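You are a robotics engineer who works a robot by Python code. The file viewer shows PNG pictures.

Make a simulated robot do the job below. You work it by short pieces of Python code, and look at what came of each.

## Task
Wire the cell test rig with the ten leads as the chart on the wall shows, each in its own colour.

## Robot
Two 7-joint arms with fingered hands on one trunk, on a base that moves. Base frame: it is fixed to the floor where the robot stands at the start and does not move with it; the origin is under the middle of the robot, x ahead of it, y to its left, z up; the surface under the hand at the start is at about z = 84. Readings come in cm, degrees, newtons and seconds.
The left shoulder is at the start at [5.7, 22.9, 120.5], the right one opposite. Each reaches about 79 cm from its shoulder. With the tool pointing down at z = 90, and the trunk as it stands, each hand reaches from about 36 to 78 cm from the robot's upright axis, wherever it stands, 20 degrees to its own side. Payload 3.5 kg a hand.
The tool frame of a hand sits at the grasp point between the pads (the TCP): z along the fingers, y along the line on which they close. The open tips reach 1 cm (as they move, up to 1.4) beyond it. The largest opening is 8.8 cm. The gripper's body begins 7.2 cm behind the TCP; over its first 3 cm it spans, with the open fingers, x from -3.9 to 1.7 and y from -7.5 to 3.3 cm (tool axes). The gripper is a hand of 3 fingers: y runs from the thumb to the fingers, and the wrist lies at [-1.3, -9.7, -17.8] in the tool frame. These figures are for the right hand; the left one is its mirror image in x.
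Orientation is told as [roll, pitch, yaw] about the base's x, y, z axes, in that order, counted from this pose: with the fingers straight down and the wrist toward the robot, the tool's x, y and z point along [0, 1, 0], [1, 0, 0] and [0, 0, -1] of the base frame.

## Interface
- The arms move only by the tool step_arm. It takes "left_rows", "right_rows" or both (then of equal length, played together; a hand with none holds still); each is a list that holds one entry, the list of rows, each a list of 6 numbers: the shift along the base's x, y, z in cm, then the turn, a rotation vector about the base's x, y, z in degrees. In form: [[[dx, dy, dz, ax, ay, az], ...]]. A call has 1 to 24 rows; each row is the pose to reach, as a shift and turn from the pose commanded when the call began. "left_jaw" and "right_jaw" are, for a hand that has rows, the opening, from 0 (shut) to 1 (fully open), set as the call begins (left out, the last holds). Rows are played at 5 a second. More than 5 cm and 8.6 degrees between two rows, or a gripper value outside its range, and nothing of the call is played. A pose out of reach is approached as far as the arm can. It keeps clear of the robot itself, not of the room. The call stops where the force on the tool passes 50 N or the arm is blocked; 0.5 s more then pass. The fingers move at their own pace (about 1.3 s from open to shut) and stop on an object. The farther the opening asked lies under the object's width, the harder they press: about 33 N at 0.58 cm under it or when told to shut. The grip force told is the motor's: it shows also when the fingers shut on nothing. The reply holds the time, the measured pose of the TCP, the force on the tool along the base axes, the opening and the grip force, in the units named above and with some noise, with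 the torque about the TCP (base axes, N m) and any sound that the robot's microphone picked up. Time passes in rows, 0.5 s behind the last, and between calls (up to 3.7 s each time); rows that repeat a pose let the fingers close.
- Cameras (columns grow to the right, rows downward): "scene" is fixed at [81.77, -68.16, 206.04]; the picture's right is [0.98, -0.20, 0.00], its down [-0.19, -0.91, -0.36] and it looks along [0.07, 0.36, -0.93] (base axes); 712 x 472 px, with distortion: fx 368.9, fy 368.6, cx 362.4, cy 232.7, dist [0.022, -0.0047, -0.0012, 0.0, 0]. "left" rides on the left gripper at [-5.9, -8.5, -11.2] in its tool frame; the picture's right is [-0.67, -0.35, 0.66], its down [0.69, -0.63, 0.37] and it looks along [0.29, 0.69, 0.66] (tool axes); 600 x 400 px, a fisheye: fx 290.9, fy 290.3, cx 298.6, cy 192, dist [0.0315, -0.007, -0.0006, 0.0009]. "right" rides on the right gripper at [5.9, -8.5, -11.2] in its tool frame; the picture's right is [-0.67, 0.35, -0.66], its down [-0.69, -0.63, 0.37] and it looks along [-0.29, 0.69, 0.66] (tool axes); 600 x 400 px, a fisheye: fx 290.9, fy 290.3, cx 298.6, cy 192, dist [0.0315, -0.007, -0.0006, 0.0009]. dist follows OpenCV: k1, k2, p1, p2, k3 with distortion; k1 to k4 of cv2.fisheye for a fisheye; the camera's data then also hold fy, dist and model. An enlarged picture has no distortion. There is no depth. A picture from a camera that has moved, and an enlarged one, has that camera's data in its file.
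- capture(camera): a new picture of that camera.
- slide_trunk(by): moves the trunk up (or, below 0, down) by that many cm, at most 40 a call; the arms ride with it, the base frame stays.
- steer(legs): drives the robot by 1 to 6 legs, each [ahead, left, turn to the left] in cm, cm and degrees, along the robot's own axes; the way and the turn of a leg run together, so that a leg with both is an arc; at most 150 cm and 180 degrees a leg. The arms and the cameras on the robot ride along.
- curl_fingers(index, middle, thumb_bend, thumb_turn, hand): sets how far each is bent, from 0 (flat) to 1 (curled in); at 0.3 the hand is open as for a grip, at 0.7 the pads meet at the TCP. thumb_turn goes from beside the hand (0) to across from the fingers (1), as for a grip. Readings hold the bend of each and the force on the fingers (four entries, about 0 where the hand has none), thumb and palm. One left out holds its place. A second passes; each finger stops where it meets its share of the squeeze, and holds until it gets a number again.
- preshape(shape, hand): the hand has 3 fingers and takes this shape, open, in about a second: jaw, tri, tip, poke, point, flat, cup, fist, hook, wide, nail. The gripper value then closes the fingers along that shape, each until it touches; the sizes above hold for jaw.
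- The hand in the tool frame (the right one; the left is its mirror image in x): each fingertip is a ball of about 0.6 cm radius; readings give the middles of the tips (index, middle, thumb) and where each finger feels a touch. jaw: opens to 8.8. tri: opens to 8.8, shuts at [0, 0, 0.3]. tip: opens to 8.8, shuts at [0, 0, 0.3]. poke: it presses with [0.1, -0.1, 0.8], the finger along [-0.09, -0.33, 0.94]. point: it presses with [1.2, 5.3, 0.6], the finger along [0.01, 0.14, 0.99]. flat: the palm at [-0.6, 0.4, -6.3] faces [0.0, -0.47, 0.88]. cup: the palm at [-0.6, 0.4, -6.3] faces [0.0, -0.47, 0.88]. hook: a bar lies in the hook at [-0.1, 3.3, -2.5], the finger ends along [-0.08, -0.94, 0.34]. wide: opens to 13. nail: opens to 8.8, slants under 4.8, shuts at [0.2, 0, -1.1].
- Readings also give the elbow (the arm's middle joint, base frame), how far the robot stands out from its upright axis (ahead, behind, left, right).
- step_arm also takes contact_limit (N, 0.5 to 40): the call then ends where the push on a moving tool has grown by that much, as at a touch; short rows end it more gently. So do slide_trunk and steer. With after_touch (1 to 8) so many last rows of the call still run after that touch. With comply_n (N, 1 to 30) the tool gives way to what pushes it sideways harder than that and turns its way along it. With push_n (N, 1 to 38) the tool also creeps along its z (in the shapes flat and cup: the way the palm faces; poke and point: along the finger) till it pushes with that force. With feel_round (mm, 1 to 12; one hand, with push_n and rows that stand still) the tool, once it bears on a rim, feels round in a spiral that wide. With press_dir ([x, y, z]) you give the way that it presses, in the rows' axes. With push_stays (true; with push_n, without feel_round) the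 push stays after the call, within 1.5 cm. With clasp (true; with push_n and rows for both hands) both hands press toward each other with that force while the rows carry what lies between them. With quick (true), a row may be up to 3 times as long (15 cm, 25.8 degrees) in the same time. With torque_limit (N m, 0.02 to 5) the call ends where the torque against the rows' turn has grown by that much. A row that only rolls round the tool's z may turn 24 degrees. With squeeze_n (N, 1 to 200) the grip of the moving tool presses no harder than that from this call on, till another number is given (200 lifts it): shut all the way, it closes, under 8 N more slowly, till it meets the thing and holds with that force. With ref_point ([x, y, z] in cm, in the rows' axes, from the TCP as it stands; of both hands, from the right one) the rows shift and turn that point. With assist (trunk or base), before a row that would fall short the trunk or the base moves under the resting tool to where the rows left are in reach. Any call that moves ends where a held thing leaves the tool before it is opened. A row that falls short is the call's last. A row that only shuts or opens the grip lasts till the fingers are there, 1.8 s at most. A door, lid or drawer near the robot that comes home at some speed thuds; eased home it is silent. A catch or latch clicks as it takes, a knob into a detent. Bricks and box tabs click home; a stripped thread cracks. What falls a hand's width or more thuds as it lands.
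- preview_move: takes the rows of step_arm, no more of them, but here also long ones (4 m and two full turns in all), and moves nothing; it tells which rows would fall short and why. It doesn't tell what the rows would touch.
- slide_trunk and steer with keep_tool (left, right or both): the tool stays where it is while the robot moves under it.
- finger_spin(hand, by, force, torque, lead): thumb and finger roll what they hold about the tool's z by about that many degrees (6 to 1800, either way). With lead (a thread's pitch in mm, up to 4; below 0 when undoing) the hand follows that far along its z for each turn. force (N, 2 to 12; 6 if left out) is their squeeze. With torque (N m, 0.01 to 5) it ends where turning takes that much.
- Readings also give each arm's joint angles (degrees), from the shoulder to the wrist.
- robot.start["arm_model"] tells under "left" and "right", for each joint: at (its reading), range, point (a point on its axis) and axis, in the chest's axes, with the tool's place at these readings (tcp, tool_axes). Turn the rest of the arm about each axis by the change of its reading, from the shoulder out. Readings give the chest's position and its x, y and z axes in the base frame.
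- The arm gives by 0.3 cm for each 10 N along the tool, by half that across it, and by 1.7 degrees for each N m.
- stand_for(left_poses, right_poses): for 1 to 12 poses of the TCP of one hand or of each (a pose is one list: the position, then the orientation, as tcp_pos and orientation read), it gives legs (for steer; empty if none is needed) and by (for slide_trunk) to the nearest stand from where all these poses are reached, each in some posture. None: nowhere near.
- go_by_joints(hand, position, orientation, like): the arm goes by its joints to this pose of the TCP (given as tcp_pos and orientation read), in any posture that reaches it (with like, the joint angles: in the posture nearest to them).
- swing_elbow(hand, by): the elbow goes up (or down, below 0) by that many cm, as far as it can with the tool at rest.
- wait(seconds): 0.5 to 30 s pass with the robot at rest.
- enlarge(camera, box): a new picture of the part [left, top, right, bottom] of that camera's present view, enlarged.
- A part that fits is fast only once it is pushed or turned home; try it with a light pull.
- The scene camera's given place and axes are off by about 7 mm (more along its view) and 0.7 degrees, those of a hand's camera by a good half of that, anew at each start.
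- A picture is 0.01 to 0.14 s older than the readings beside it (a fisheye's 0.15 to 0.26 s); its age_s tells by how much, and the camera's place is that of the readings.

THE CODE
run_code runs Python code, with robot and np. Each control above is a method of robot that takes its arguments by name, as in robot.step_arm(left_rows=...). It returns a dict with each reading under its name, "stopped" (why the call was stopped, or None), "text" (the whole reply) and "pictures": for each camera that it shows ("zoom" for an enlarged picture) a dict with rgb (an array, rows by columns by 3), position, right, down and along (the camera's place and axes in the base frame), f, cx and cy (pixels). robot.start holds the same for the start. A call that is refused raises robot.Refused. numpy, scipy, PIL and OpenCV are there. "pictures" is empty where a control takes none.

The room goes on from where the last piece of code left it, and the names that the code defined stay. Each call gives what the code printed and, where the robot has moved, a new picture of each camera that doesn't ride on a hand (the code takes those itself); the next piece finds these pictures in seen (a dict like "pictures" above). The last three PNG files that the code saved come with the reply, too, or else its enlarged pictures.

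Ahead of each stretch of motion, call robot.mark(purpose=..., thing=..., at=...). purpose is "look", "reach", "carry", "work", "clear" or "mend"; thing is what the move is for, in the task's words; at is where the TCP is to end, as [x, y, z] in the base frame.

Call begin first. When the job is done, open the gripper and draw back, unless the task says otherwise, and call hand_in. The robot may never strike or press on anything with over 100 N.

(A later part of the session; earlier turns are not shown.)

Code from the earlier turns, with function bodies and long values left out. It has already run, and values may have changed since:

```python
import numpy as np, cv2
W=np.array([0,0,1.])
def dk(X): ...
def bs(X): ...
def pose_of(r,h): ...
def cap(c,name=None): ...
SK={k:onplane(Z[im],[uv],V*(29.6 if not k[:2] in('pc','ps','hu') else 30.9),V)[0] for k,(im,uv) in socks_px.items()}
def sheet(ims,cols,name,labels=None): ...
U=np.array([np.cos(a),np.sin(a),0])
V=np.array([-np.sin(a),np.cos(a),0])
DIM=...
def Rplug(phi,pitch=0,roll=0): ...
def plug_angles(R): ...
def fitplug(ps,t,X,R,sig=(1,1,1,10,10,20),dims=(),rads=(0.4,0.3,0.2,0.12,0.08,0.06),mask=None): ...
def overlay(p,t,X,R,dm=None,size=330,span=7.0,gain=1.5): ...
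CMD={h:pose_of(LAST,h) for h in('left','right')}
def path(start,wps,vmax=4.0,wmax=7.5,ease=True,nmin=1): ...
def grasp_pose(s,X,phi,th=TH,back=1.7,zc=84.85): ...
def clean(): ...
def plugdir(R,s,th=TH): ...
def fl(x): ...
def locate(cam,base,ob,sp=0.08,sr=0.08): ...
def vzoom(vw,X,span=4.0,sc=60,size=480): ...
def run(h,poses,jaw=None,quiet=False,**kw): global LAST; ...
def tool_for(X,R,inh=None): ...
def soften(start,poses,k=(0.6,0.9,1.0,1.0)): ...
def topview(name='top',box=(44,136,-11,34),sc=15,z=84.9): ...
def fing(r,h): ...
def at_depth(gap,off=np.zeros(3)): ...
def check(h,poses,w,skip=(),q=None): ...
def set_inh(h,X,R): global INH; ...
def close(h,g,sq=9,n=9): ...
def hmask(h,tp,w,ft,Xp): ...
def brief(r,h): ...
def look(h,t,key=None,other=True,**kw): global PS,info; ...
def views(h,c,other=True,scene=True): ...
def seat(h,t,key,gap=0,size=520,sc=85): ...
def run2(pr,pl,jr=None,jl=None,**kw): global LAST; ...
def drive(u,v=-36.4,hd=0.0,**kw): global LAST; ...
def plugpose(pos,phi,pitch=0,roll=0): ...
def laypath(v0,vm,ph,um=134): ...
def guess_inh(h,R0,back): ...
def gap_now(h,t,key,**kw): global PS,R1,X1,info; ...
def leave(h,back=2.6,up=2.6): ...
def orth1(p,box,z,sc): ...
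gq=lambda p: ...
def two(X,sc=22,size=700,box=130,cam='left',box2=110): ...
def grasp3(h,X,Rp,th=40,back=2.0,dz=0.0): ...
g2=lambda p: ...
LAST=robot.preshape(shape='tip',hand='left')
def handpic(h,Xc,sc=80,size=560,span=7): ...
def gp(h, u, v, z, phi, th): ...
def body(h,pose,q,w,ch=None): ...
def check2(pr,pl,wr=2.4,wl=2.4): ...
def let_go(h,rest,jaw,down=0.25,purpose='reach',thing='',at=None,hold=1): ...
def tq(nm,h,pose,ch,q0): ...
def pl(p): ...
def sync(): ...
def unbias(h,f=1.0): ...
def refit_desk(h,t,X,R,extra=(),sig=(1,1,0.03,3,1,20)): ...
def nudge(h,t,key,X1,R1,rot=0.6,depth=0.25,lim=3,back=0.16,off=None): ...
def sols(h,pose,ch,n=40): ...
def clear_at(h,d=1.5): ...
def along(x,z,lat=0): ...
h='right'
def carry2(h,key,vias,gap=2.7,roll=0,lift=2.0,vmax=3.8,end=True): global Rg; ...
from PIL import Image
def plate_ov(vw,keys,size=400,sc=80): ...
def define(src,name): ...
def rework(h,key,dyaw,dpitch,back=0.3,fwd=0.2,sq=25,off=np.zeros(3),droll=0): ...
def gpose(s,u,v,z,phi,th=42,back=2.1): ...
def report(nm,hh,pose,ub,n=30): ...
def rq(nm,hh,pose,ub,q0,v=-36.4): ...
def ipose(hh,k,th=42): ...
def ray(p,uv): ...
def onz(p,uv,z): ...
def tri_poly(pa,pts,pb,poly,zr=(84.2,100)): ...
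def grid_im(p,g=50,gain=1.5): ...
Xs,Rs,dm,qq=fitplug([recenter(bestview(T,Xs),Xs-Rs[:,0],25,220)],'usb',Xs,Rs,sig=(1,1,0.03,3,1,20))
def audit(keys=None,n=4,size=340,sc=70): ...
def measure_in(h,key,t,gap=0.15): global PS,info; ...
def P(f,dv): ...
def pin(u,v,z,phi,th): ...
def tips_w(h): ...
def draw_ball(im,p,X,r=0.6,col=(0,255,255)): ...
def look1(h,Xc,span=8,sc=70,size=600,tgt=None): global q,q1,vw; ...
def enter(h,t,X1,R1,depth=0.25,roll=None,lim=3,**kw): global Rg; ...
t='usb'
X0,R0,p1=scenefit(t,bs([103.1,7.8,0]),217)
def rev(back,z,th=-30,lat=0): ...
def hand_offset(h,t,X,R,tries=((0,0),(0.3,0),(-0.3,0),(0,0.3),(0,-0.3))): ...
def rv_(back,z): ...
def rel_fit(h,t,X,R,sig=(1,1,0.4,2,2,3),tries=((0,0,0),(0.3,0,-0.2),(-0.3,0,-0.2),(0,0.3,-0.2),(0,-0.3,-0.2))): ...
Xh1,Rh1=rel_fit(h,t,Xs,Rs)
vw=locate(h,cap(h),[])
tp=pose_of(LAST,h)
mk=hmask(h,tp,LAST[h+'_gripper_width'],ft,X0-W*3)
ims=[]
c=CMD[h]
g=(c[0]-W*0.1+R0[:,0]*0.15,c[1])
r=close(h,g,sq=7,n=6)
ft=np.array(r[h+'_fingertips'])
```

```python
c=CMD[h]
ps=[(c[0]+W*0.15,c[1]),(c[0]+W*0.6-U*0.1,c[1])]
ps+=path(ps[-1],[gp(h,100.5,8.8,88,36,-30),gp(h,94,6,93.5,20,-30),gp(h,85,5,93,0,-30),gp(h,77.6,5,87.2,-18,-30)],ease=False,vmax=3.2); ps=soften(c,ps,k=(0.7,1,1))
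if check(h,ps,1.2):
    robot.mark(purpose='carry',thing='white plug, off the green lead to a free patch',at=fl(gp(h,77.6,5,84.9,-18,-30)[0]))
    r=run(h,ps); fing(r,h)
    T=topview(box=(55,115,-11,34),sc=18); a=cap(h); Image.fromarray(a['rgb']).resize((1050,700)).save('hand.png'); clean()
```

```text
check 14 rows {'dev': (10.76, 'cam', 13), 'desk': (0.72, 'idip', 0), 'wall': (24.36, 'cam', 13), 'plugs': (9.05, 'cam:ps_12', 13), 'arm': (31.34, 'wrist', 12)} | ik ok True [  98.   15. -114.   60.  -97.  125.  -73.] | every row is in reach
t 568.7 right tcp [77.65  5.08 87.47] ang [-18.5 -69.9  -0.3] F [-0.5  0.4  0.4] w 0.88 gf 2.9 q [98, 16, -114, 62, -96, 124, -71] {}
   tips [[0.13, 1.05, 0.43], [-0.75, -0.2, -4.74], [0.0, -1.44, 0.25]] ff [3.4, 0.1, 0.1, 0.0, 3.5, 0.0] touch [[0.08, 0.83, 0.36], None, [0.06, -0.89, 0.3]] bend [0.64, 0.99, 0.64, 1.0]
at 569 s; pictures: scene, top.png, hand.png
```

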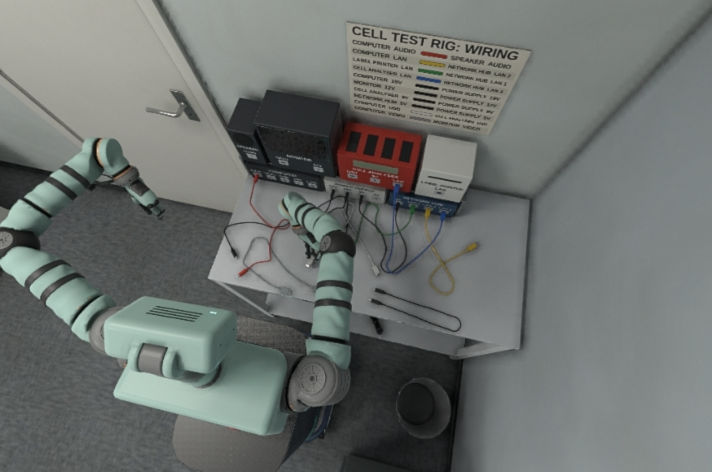

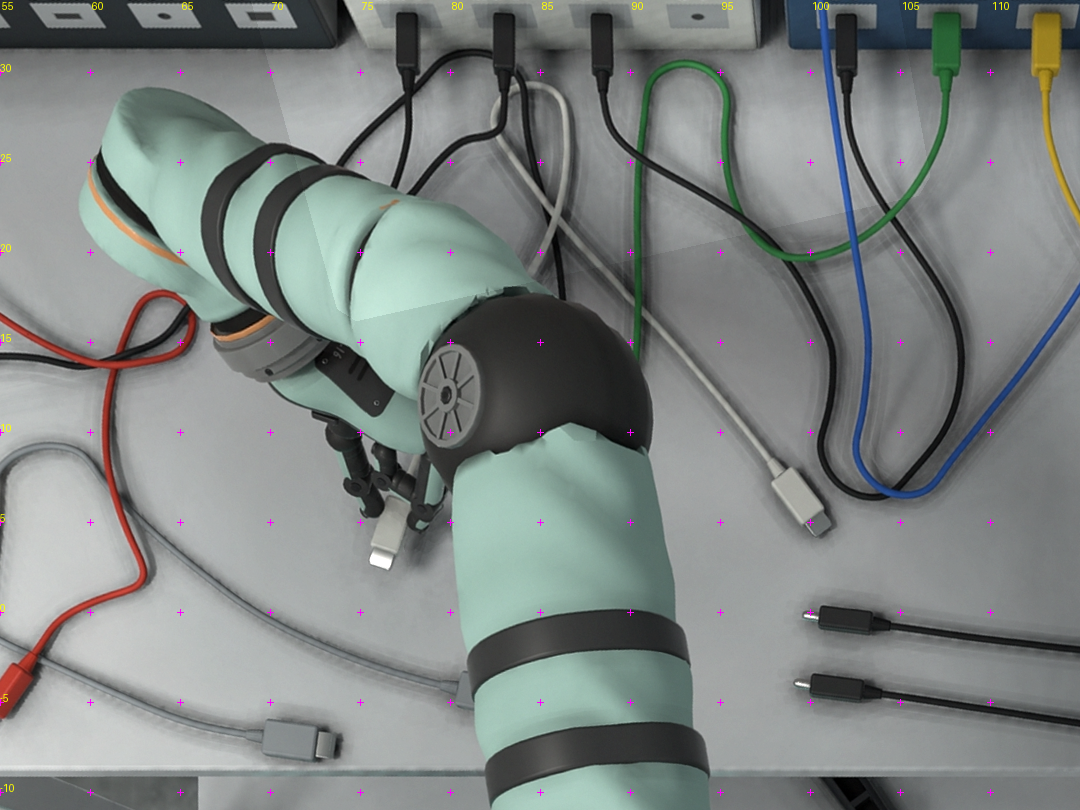

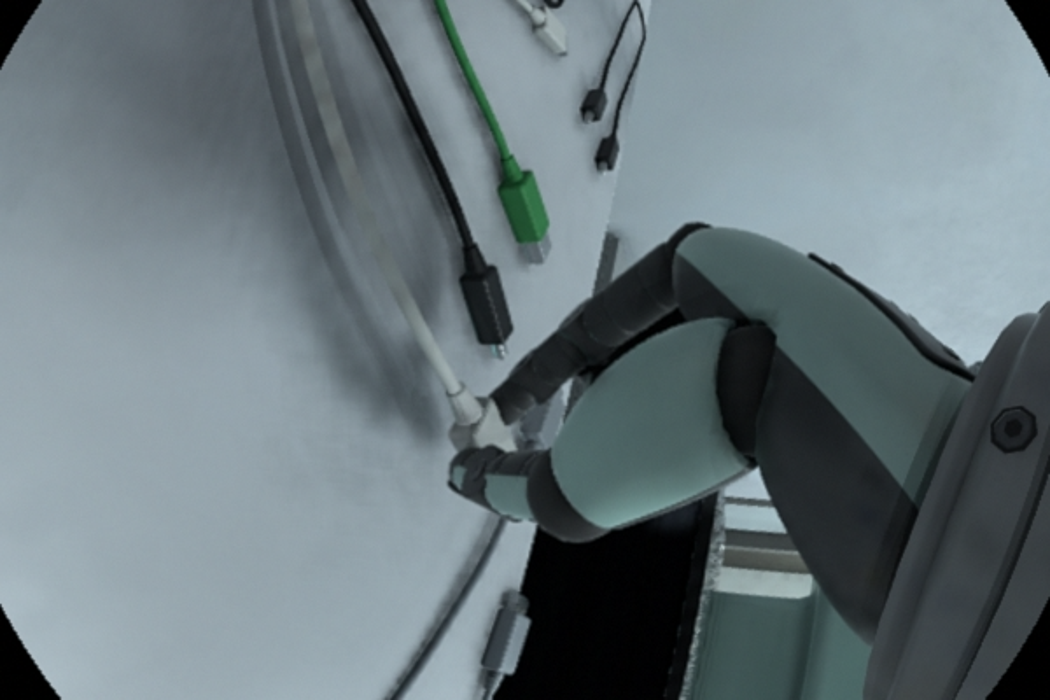

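```python
r=run(h,[gp(h,77.6,4.8,z,-18,-30) for z in(86.4,85.7,85.25,85.0,84.9)],quiet=True); brief(r,h)
t='lan'; key='lp_lan'
X0=bs([88.15,1.8,84.83]); R0=Rplug(174)
g=grasp_pose(1,X0,174,th=46,back=2.1,zc=84.92); hov=(g[0]+W*2.6,g[1])
c=CMD[h]; ps=[c,c,(c[0]+W*0.4,c[1])]
ps+=path(ps[-1],[gp(h,77.8,4.6,88,-22,-25),gp(h,82,3,93,-70,5),gp(h,86,2.5,92.5,-130,30),hov],ease=False); ps=soften(c,ps,k=(0.7,1,1))
if check(h,ps,2.6):
    robot.mark(purpose='reach',thing='green lead, free plug',at=fl(g[0]))
    r=run(h,ps,jaw=2.6)
    X0,R0,p1=refit_desk(h,t,X0,R0); look1(h,X0-R0[:,0]*1.5); print(dk(LAST[h+'_elbow']))
    T=topview(box=(55,115,-11,34),sc=18)
```

```text
t 570.1 right tcp [77.79  5.19 85.15] ang [-18.3 -69.9  -0.3] F [0.1 0.4 0. ] w 0.88 gf 2.8 q [95, 14, -115, 58, -96, 123, -71] {}
  check 30 rows {'dev': (8.65, 'wrist', 23), 'desk': (0.87, 'idip', 0), 'wall': (22.25, 'wrist', 23), 'plugs': (4.64, 'wrist:ca_lan', 26), 'arm': (31.03, 'wrist', 3)} | ik ok True [ 69.  52. -86.  71. -62.  93.  97.] | every row is in reach
t 574.5 right tcp [83.77  2.61 93.19] ang [-96.3 -24.7  -3.7] F [-0.1  0.9  0.3] w 2.81 gf 0.0 q [95, 38, -98, 85, -90, 117, 29] {}
t 577.7 right tcp [88.62  3.96 87.79] ang [173.9   6.3   0. ] F [-0.2 -0.5  1. ] w 2.81 gf 0.1 q [69, 52, -85, 72, -63, 93, 98] {}
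  scene fit [88.2   1.94 84.83] [168.6   0.1  -1.5] 0.74
[111.62  -6.06 112.41]
at 578 s; pictures: scene, fit.png, top.png
```

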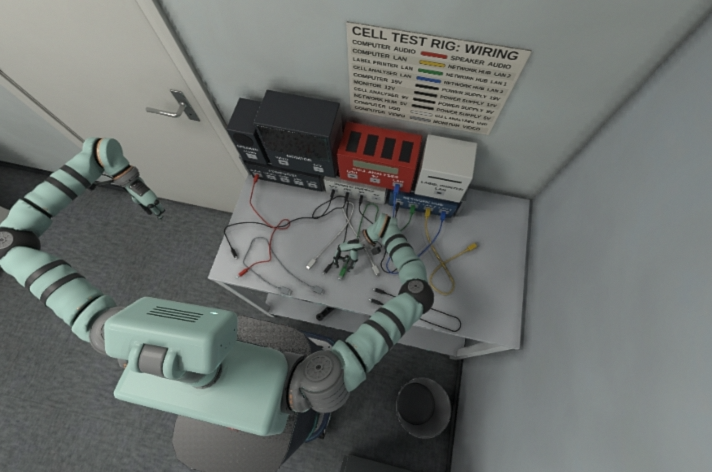

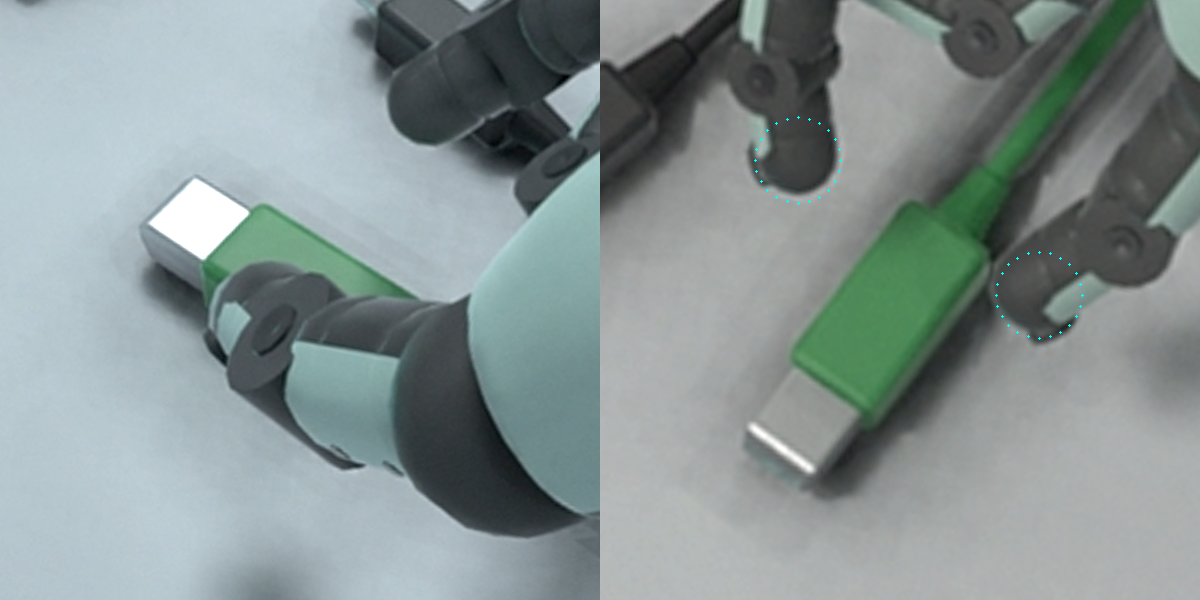

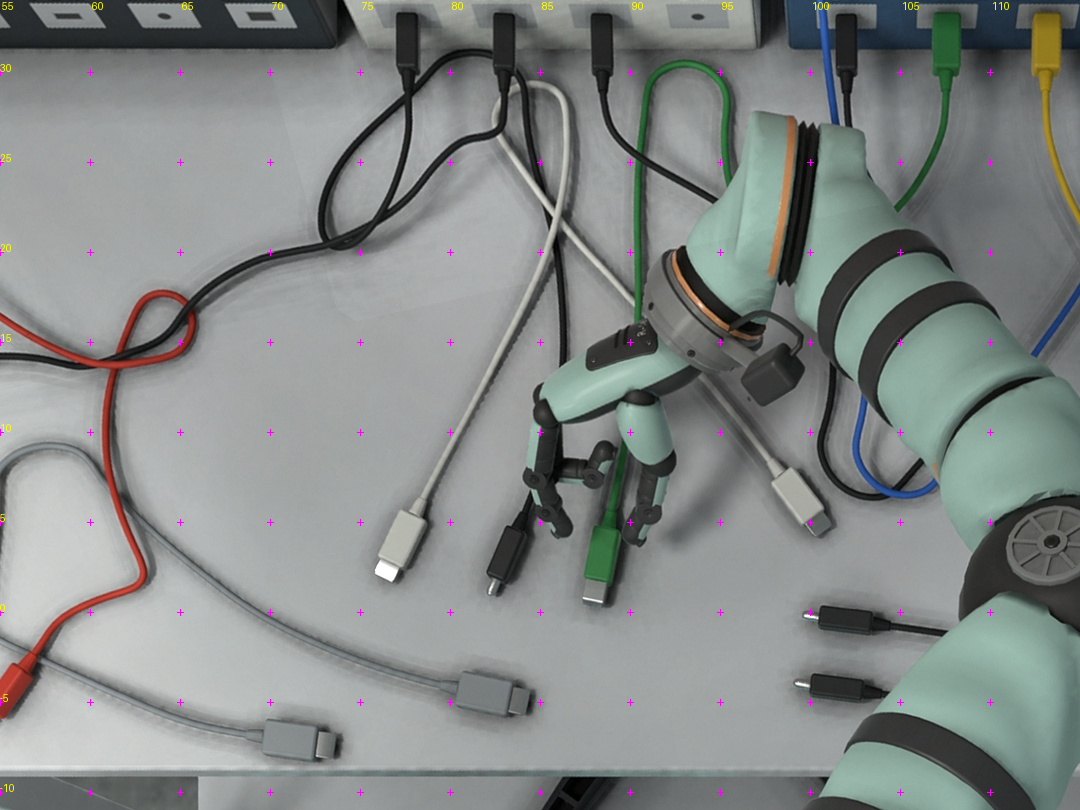

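```python
phi0=plug_angles(R0)[0]; g=grasp_pose(1,X0+bs([0.03,-0.1,0]),phi0,th=45,back=2.05,zc=84.92); unbias(h,0.7)
r=run(h,[(g[0]+W*1.6,g[1]),(g[0]+W*0.7,g[1]),(g[0]+W*0.2,g[1]),g],jaw=2.4); r=close(h,g,sq=11,n=6)
ft=np.array(r[h+'_fingertips']); print('tipdist',np.linalg.norm(ft[0]-ft[2]))
INH=guess_inh(h,R0,2.05); look1(h,X0-R0[:,0]*1.5)
vias=[((90,2,92),185,2),((98,1,98),235,4),((108,5,101),290,4),((114,16,102),340,2)]
ps=carry2(h,key,vias,gap=2.7); print(check(h,ps,1.2))
```

```text
t 578.6 right tcp [88.69  4.31 85.1 ] ang [168.9   5.    0.2] F [ 0.1 -0.   0.6] w 2.29 gf 0.0 q [65, 53, -84, 72, -61, 87, 100] {}
t 581.0 right tcp [88.72  4.3  85.12] ang [168.9   4.9  -0. ] F [ 0.3 -0.1  0.2] w 1.07 gf 10.7 q [65, 53, -84, 72, -61, 87, 100] {}
   tips [[0.0, 1.17, 0.28], [-0.64, -0.25, -4.97], [0.1, -1.01, 0.25]] ff [9.9, 0.0, 0.0, 0.1, 10.0, 0.1] touch [[-0.05, 0.95, 0.24], None, [-0.03, -0.61, 0.21]] bend [0.64, 1.0, 0.66, 1.0]
tipdist 2.1824985681553146
  check 34 rows {'dev': (4.12, 'itip', 32), 'desk': (0.78, 'tip2', 0), 'wall': (17.72, 'itip', 32), 'plugs': (3.24, 'wrist:ca_lan', 6), 'arm': (46.32, 'wrist', 17)} | ik ok True [ 102.   71. -118.   92. -155.   73.  -28.] | every row is in reach
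True
at 581 s; pictures: scene, fit.png
```

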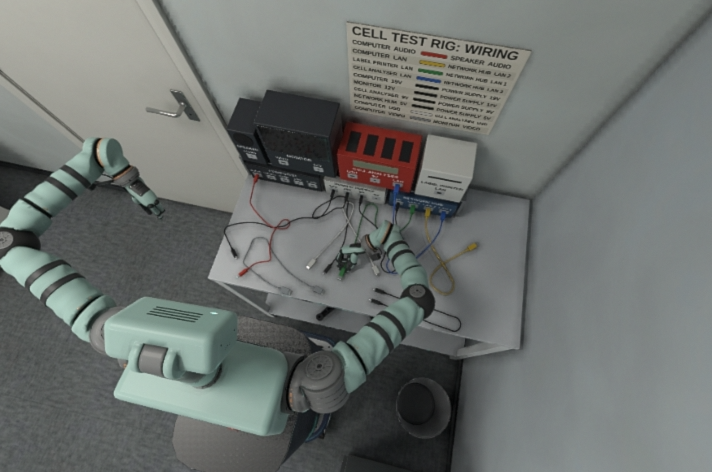

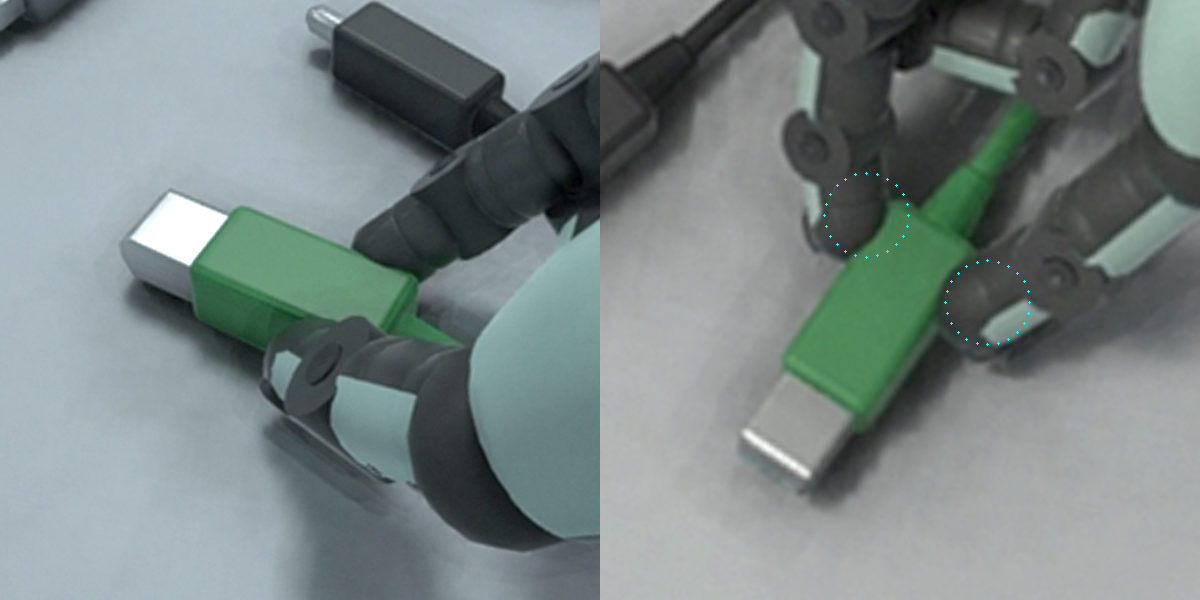

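```python
INH=guess_inh(h,R0,2.2); PSX=carry2(h,key,vias,gap=2.7)[1:]
robot.mark(purpose='carry',thing='green lead to LABEL PRINTER LAN',at=fl(PSX[-1][0]))
r=run(h,PSX[:20]); fing(r,h)
T=topview(box=(70,130,-11,34),sc=18); a=cap(h); Image.fromarray(a['rgb']).resize((1050,700)).save('hand.png'); clean()
```

```text
t 585.4 right tcp [106.1    4.45 101.13] ang [-67.8   8.6   1.6] F [-0.2  0.4 -0.2] w 1.08 gf 11.4 q [117, 52, -130, 109, -122, 126, 14] {}
   tips [[0.0, 1.17, 0.28], [-0.64, -0.25, -4.97], [0.11, -0.99, 0.12]] ff [9.7, 0.0, 0.0, 0.1, 9.6, 0.0] touch [[-0.02, 0.89, 0.34], None, [0.07, -0.66, 0.21]] bend [0.64, 1.0, 0.66, 1.0]
at 585 s; pictures: scene, top.png, hand.png
```

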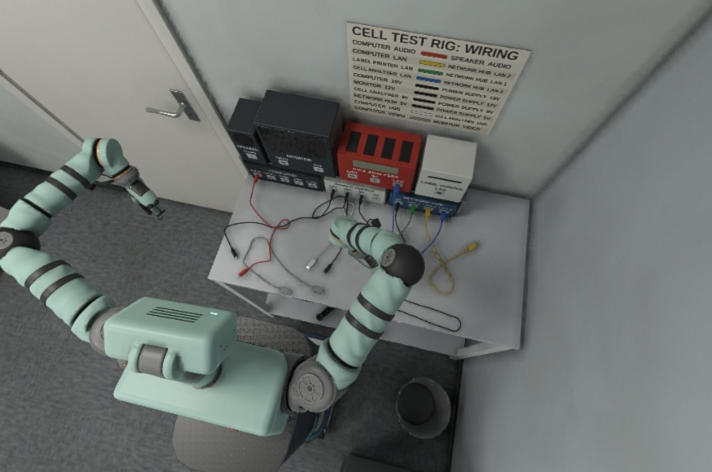

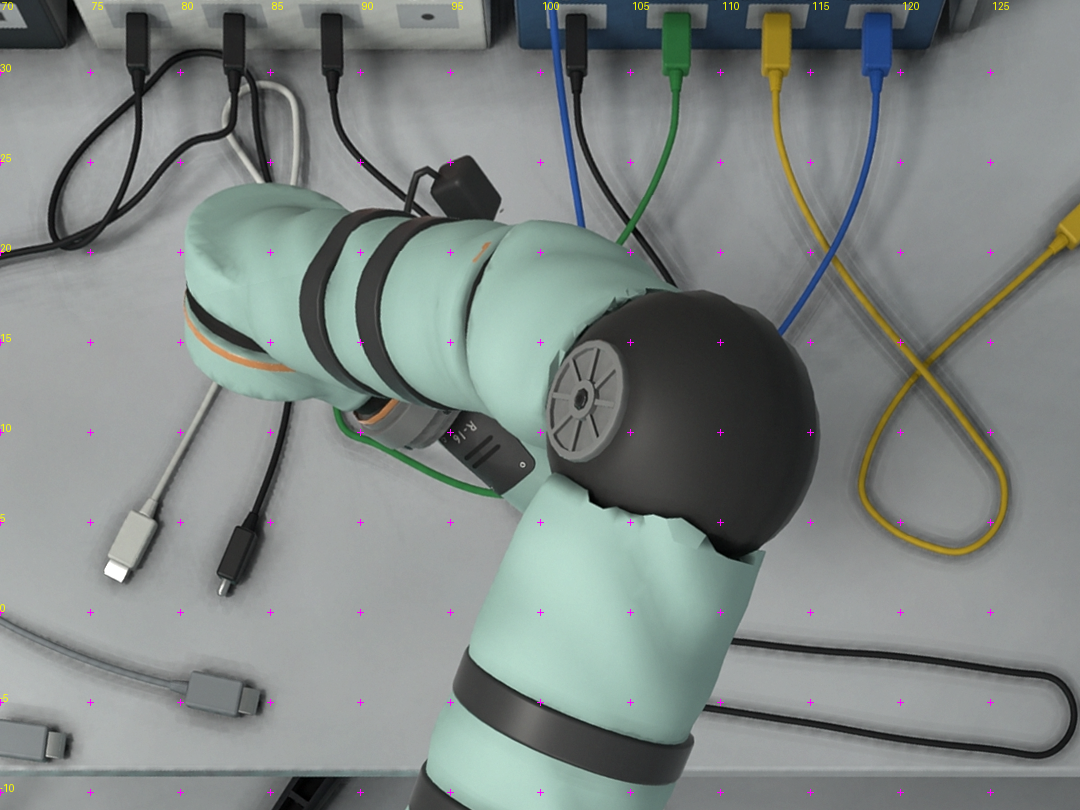

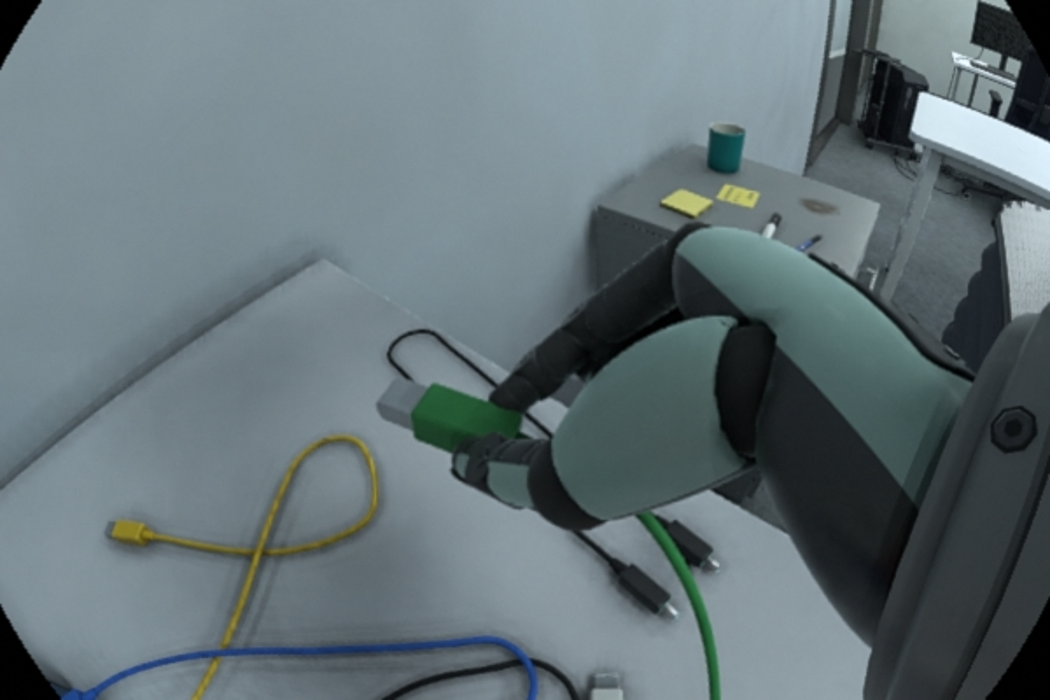

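```python
ps=path(CMD[h],[tool_for(bs(v[0]),Rplug(*v[1:])) for v in [((116,11,102),320,4),((117,20,101.5),350,1)]]+[tool_for(SK[key]-V*2.7,Rplug(0))+(2,)],ease=False,vmax=3.5); ps=soften(CMD[h],ps)
if check(h,ps,1.2):
    r=run(h,ps); fing(r,h)
    T=topview(box=(70,130,-11,34),sc=18)
    X1,R1=look(h,t,key,other=False)
```

```text
check 14 rows {'dev': (4.27, 'itip', 12), 'desk': (16.61, 'mpip', 12), 'wall': (17.87, 'itip', 12), 'plugs': (8.83, 'tmcp:ca_lan', 12), 'arm': (47.89, 'wrist', 0)} | ik ok True [ 101.   71. -117.   92. -156.   73.  -29.] | every row is in reach
t 588.8 right tcp [114.28  26.47 101.06] ang [0.1 4.7 1.5] F [-0.1  0.5  0. ] w 1.07 gf 11.2 q [109, 69, -128, 93, -151, 69, -23] {}
   tips [[0.0, 1.17, 0.28], [-0.64, -0.25, -4.97], [0.08, -1.01, 0.15]] ff [10.0, 0.1, 0.0, 0.0, 10.0, 0.0] touch [[-0.05, 0.84, 0.32], None, [-0.02, -0.56, 0.21]] bend [0.64, 1.0, 0.66, 1.0]
  cams {'right': (113, 0.9, np.float64(0.3))}
  cand 0.62 [ 0.11 -2.57  0.2 ] [1.5 6.6 1.3] q 0.82 pinch [-2.37  0.18  0.15] 
  cand 0.57 [ 0.11 -2.57  0.2 ] [1.6 6.7 1.3] q 0.83 pinch [-2.37  0.18  0.15] 
  cand 0.54 [ 0.11 -2.57  0.2 ] [1.6 6.7 1.3] q 0.83 pinch [-2.37  0.18  0.15]
at 589 s; pictures: scene, top.png, fit.png
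```

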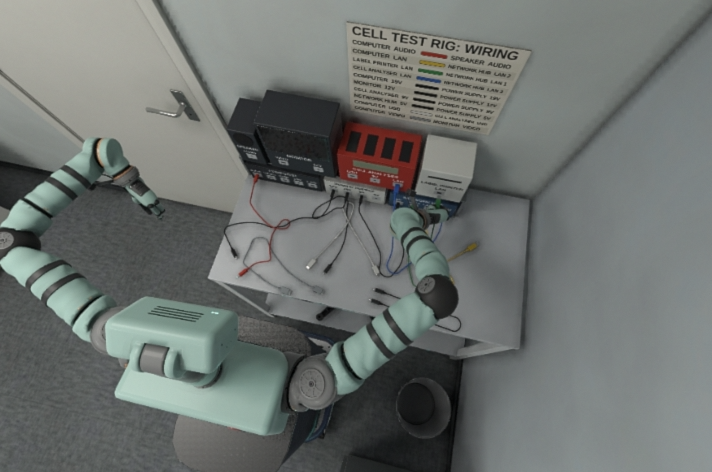

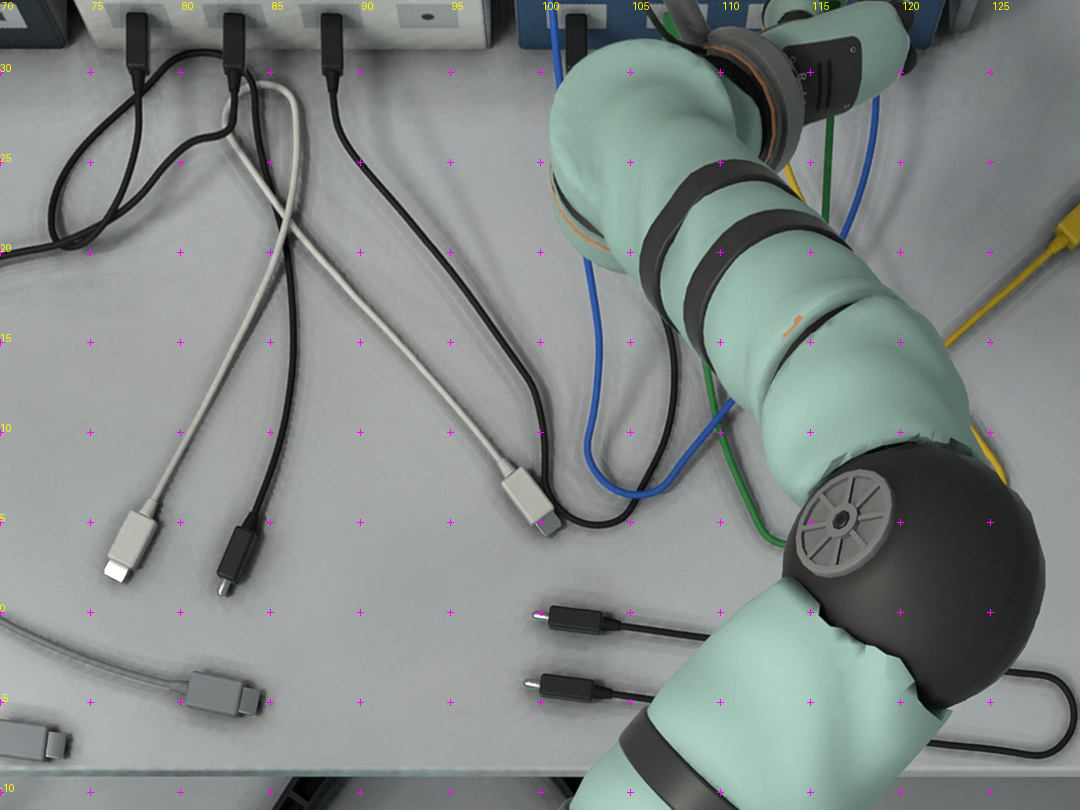

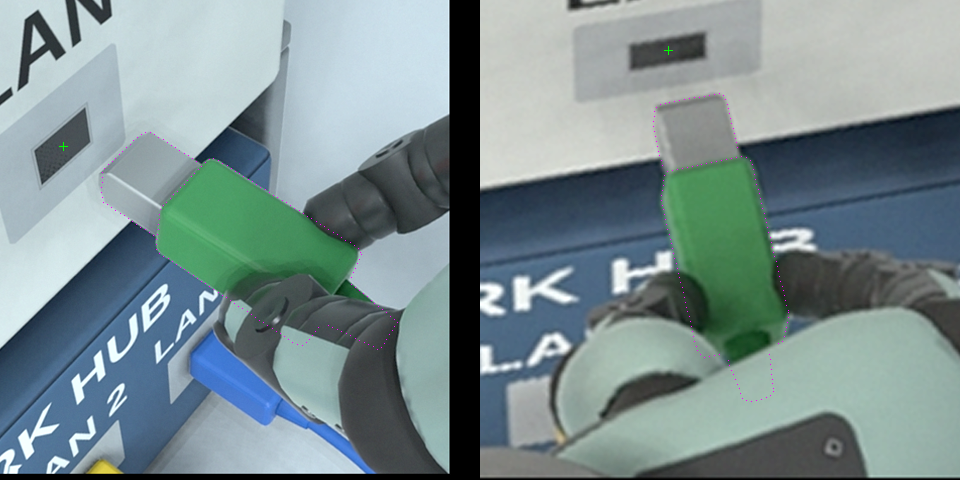

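```python
r=enter(h,t,X1,R1,jaw=0,squeeze_n=16)
gp_=gap_now(h,t,key); print(gp_); clear_at(h,1.4)
```

```text
t 591.2 right tcp [113.93  27.8  101.15] ang [-1.7 -1.6 -0. ] F [-0.2  0.  -0.1] w 0.71 gf 15.8 q [109, 64, -127, 85, -141, 71, -35] {}
   tips [[0.57, 0.8, 0.34], [-0.64, -0.25, -4.97], [-1.2, -0.49, -0.07]] ff [14.6, 0.0, 0.0, 0.0, 14.8, 0.0] touch [[0.22, 0.72, 0.35], None, [-0.89, -0.29, 0.0]] bend [0.69, 1.0, 0.68, 1.0]
  cams {'right': (111, 1.0, np.float64(0.24))}
  cand 0.19 [-0.04 -1.19  0.  ] [ 0.  -2.3  1.1] q 0.24 pinch [-2.52  0.07 -0.11] 
  cand 0.17 [-0.05 -1.22 -0.01] [0.1 5.2 1. ] q 0.24 pinch [-2.49  0.07  0.22] 
  tip offset [-0.06  0.04  0.11]
1.2219819209738034
  clear [('ttip', np.float64(1.33)), ('itip', np.float64(1.35)), ('idip', np.float64(1.84)), ('tip2', np.float64(1.85))] (8.18, 'tmeta:ca_lan', 0)
at 591 s; pictures: scene, fit.png
```

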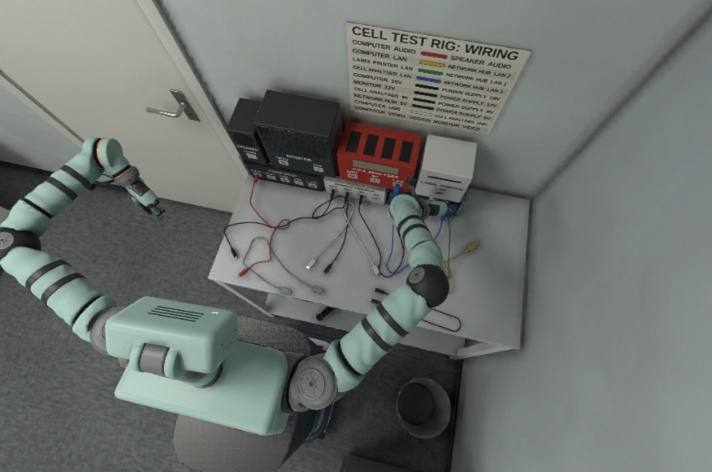

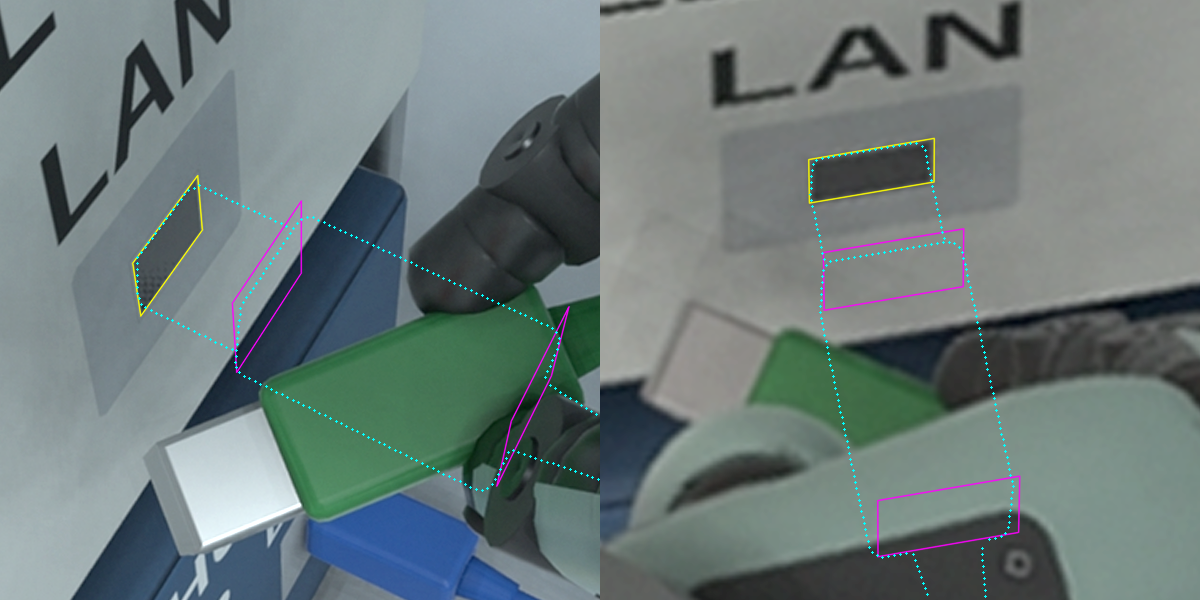

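```python
c=CMD[h]
robot.mark(purpose='mend',thing='green plug turned in the pinch',at=fl(c[0]-V*1.6))
r=run(h,[(c[0]-V*d,c[1]) for d in(0.4,1.0,1.5,1.6)],quiet=True)
r=run(h,[CMD[h]]*5,jaw=0,squeeze_n=8); fing(r,h)
look1(h,SK[key]-V*4)
```

```text
t 593.7 right tcp [113.75  26.44 101.14] ang [-1.7 -1.6 -0. ] F [ 0.3 -0.5 -0.9] w 0.75 gf 7.8 q [111, 66, -128, 90, -143, 72, -33] {}
   tips [[0.21, 0.97, 0.29], [-0.64, -0.25, -4.97], [-0.99, -0.96, 0.15]] ff [8.4, 0.0, 0.0, 0.1, 8.4, 0.0] touch [[-0.01, 0.85, 0.38], None, [-0.69, -0.53, 0.25]] bend [0.65, 1.0, 0.67, 1.0]
at 594 s; pictures: scene, fit.png
```

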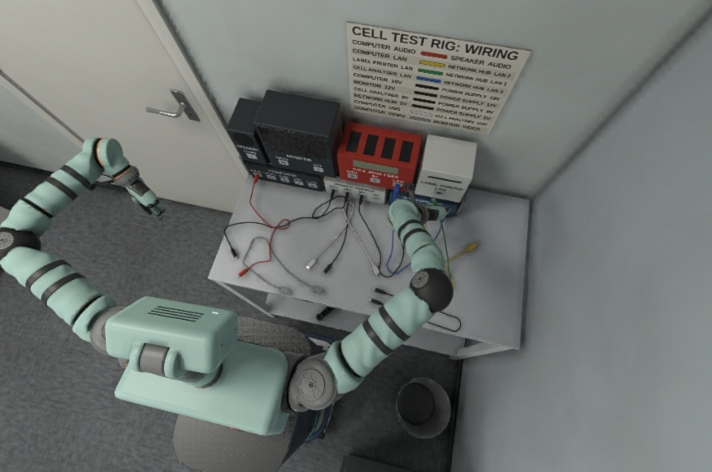

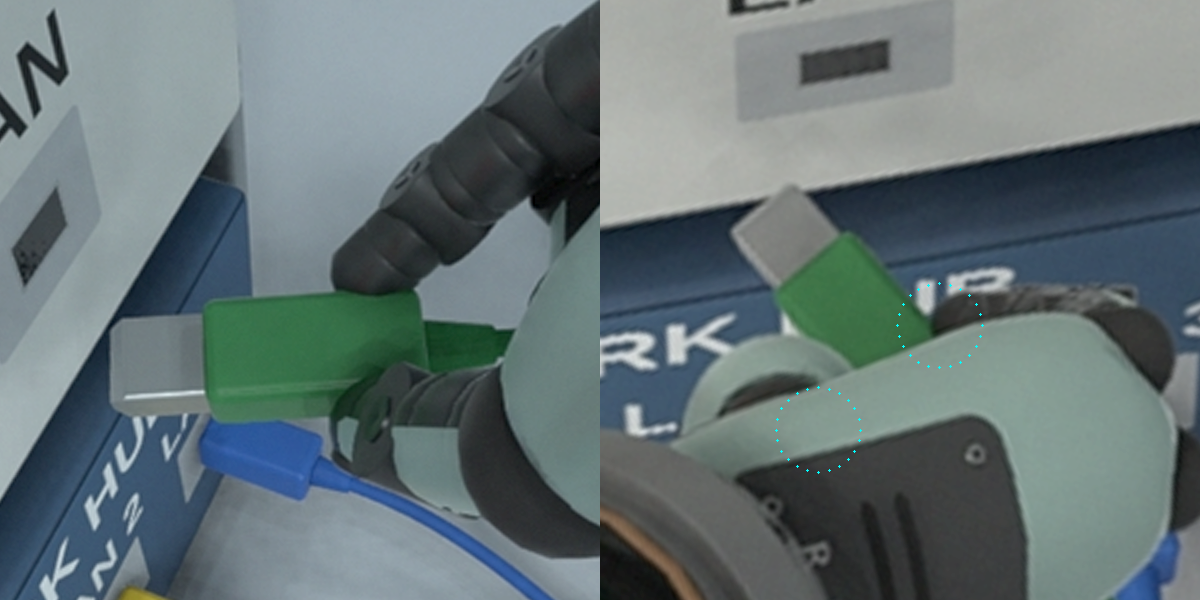

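```python
r=run(h,[CMD[h]]*5,jaw=0,squeeze_n=4); fing(r,h)
look1(h,SK[key]-V*4)
```

```text
t 595.2 right tcp [113.75  26.44 101.14] ang [-1.7 -1.6 -0. ] F [-0.5  0.1 -0.9] w 1.04 gf 4.3 q [111, 66, -128, 90, -143, 72, -33] {}
   tips [[0.08, 1.26, 0.36], [-0.63, -0.29, -4.74], [-0.53, -1.09, 0.13]] ff [3.8, 0.0, 0.0, 0.0, 3.9, 0.0] touch [[-0.06, 0.79, 0.3], None, [-0.34, -0.67, 0.18]] bend [0.64, 0.99, 0.66, 1.0]
at 595 s; pictures: scene, fit.png
```

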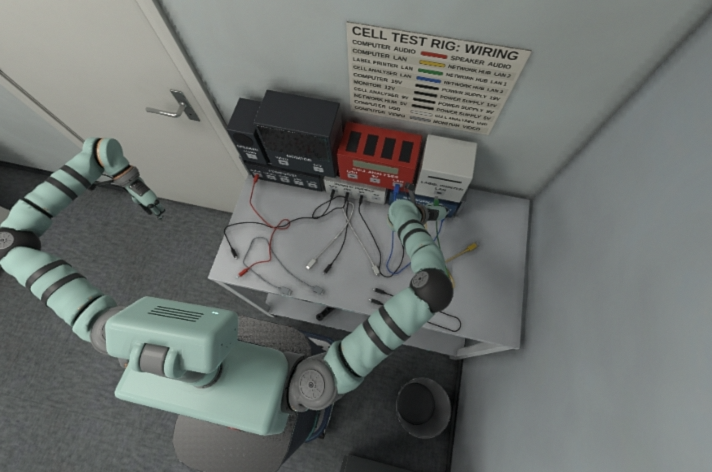

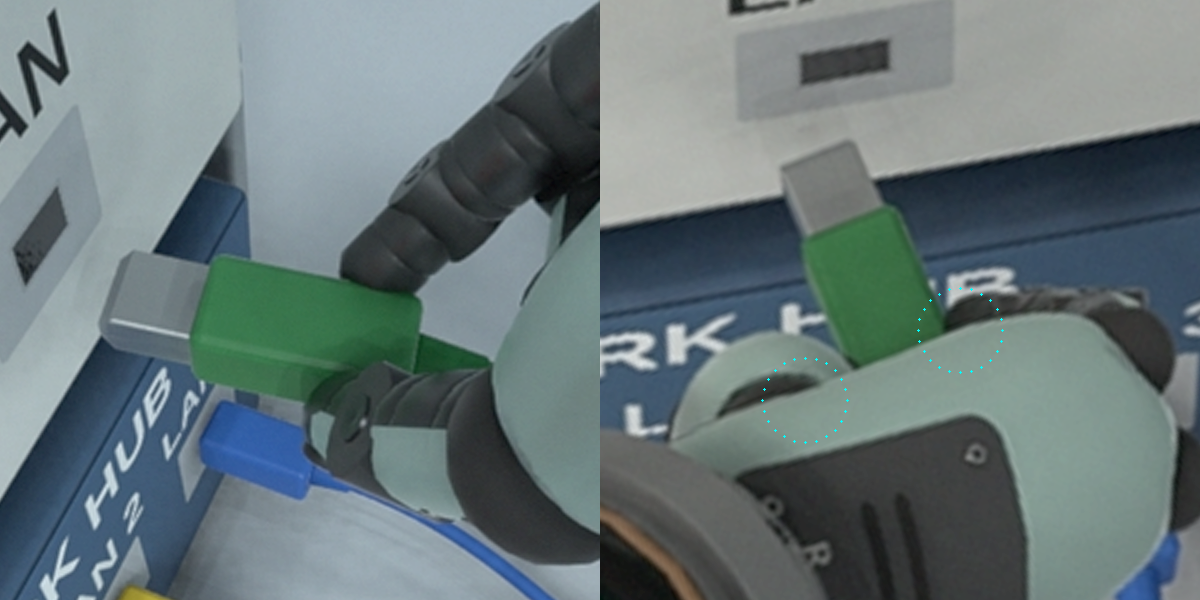

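```python
INH=guess_inh(h,Rplug(12,8),2.3)
X1,R1=look(h,t,key,other=False,yaw=(-6,0,6),pit=(-10,-5,0,5,10)); set_inh(h,X1,R1); Rg=Rplug(0,0,0)
pp=at_depth(0); print(check(h,[at_depth(1.8),pp],1.1),plugdir(pp[1],1))
```

```text
cams {'right': (111, 0.9, np.float64(0.3))}
  cand 0.63 [-0.52 -2.85  0.08] [ 9.8  3.7 -5.7] q 0.85 pinch [-2.35  0.06  0.04] 
  cand 0.55 [-0.52 -2.86  0.09] [10.   4.  -5.5] q 0.8 pinch [-2.35  0.06  0.04] 
  cand 0.48 [-0.52 -2.86  0.09] [ 9.9  3.9 -5.5] q 0.83 pinch [-2.35  0.06  0.04] 
  check 2 rows {'dev': (0.51, 'cam', 1), 'desk': (16.87, 'idip', 0), 'wall': (13.72, 'cam', 1), 'plugs': (8.51, 'tmeta:ca_lan', 1), 'arm': (56.22, 'elbow', 1)} | ik ok True [ 104.   59. -120.   70. -129.   78.  -46.] | every row is in reach
True [-11.    -6.51   4.84]
at 595 s; pictures: scene, fit.png
```

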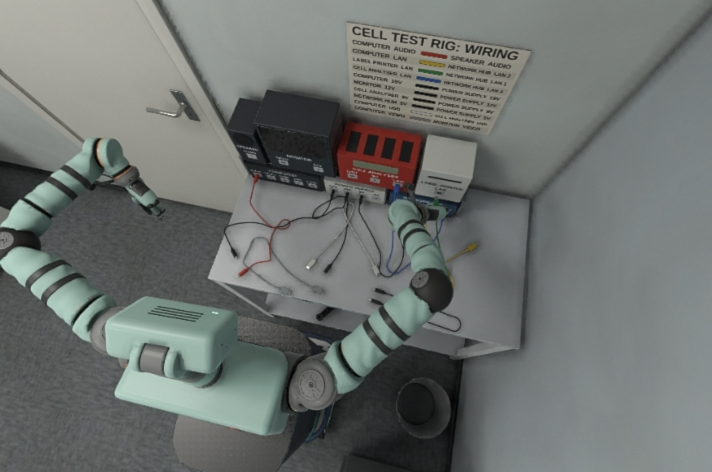

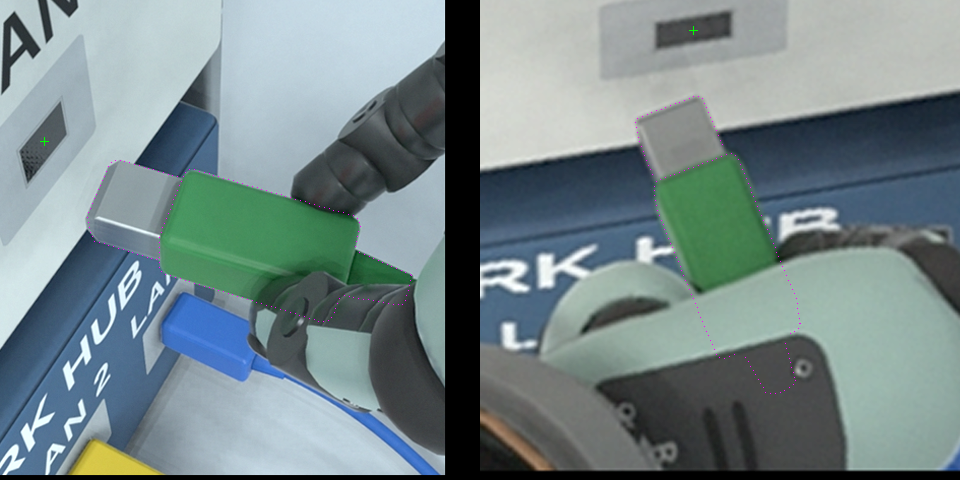

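```python
r=enter(h,t,X1,R1,depth=0.28)
gp_=gap_now(h,t,key); print(gp_); clear_at(h,0.2)
```

```text
t 598.1 right tcp [114.08  28.1  101.18] ang [-10.8  -6.5   4.8] F [-0.4 -1.6 -0.1] w 0.96 gf 3.9 q [108, 60, -125, 75, -128, 76, -42] {}
   tips [[0.08, 1.26, 0.36], [-0.63, -0.29, -4.74], [-0.51, -0.97, 0.19]] ff [4.0, 0.0, 0.0, 0.0, 3.8, 0.0] touch [[-0.01, 0.88, 0.3], None, [-0.44, -0.54, 0.25]] bend [0.63, 0.99, 0.66, 1.0]
  cams {'right': (110, 0.9, np.float64(0.28))}
  cand 0.65 [ 0.08 -1.04 -0.17] [-1.9 -3.4 -1.9] q 0.73 pinch [-2.29 -0.    0.04] 
  cand 0.63 [ 0.07 -1.05 -0.15] [-1.5 -2.7 -1.8] q 0.76 pinch [-2.29  0.    0.05] 
  tip offset [ 0.11  0.22 -0.21]
1.0461911728362265
  clear [('cam', np.float64(1.2)), ('ttip', np.float64(2.1)), ('tip2', np.float64(2.41)), ('itip', np.float64(2.46))] (8.52, 'tmeta:ca_lan', 0)
at 598 s; pictures: scene, fit.png
```

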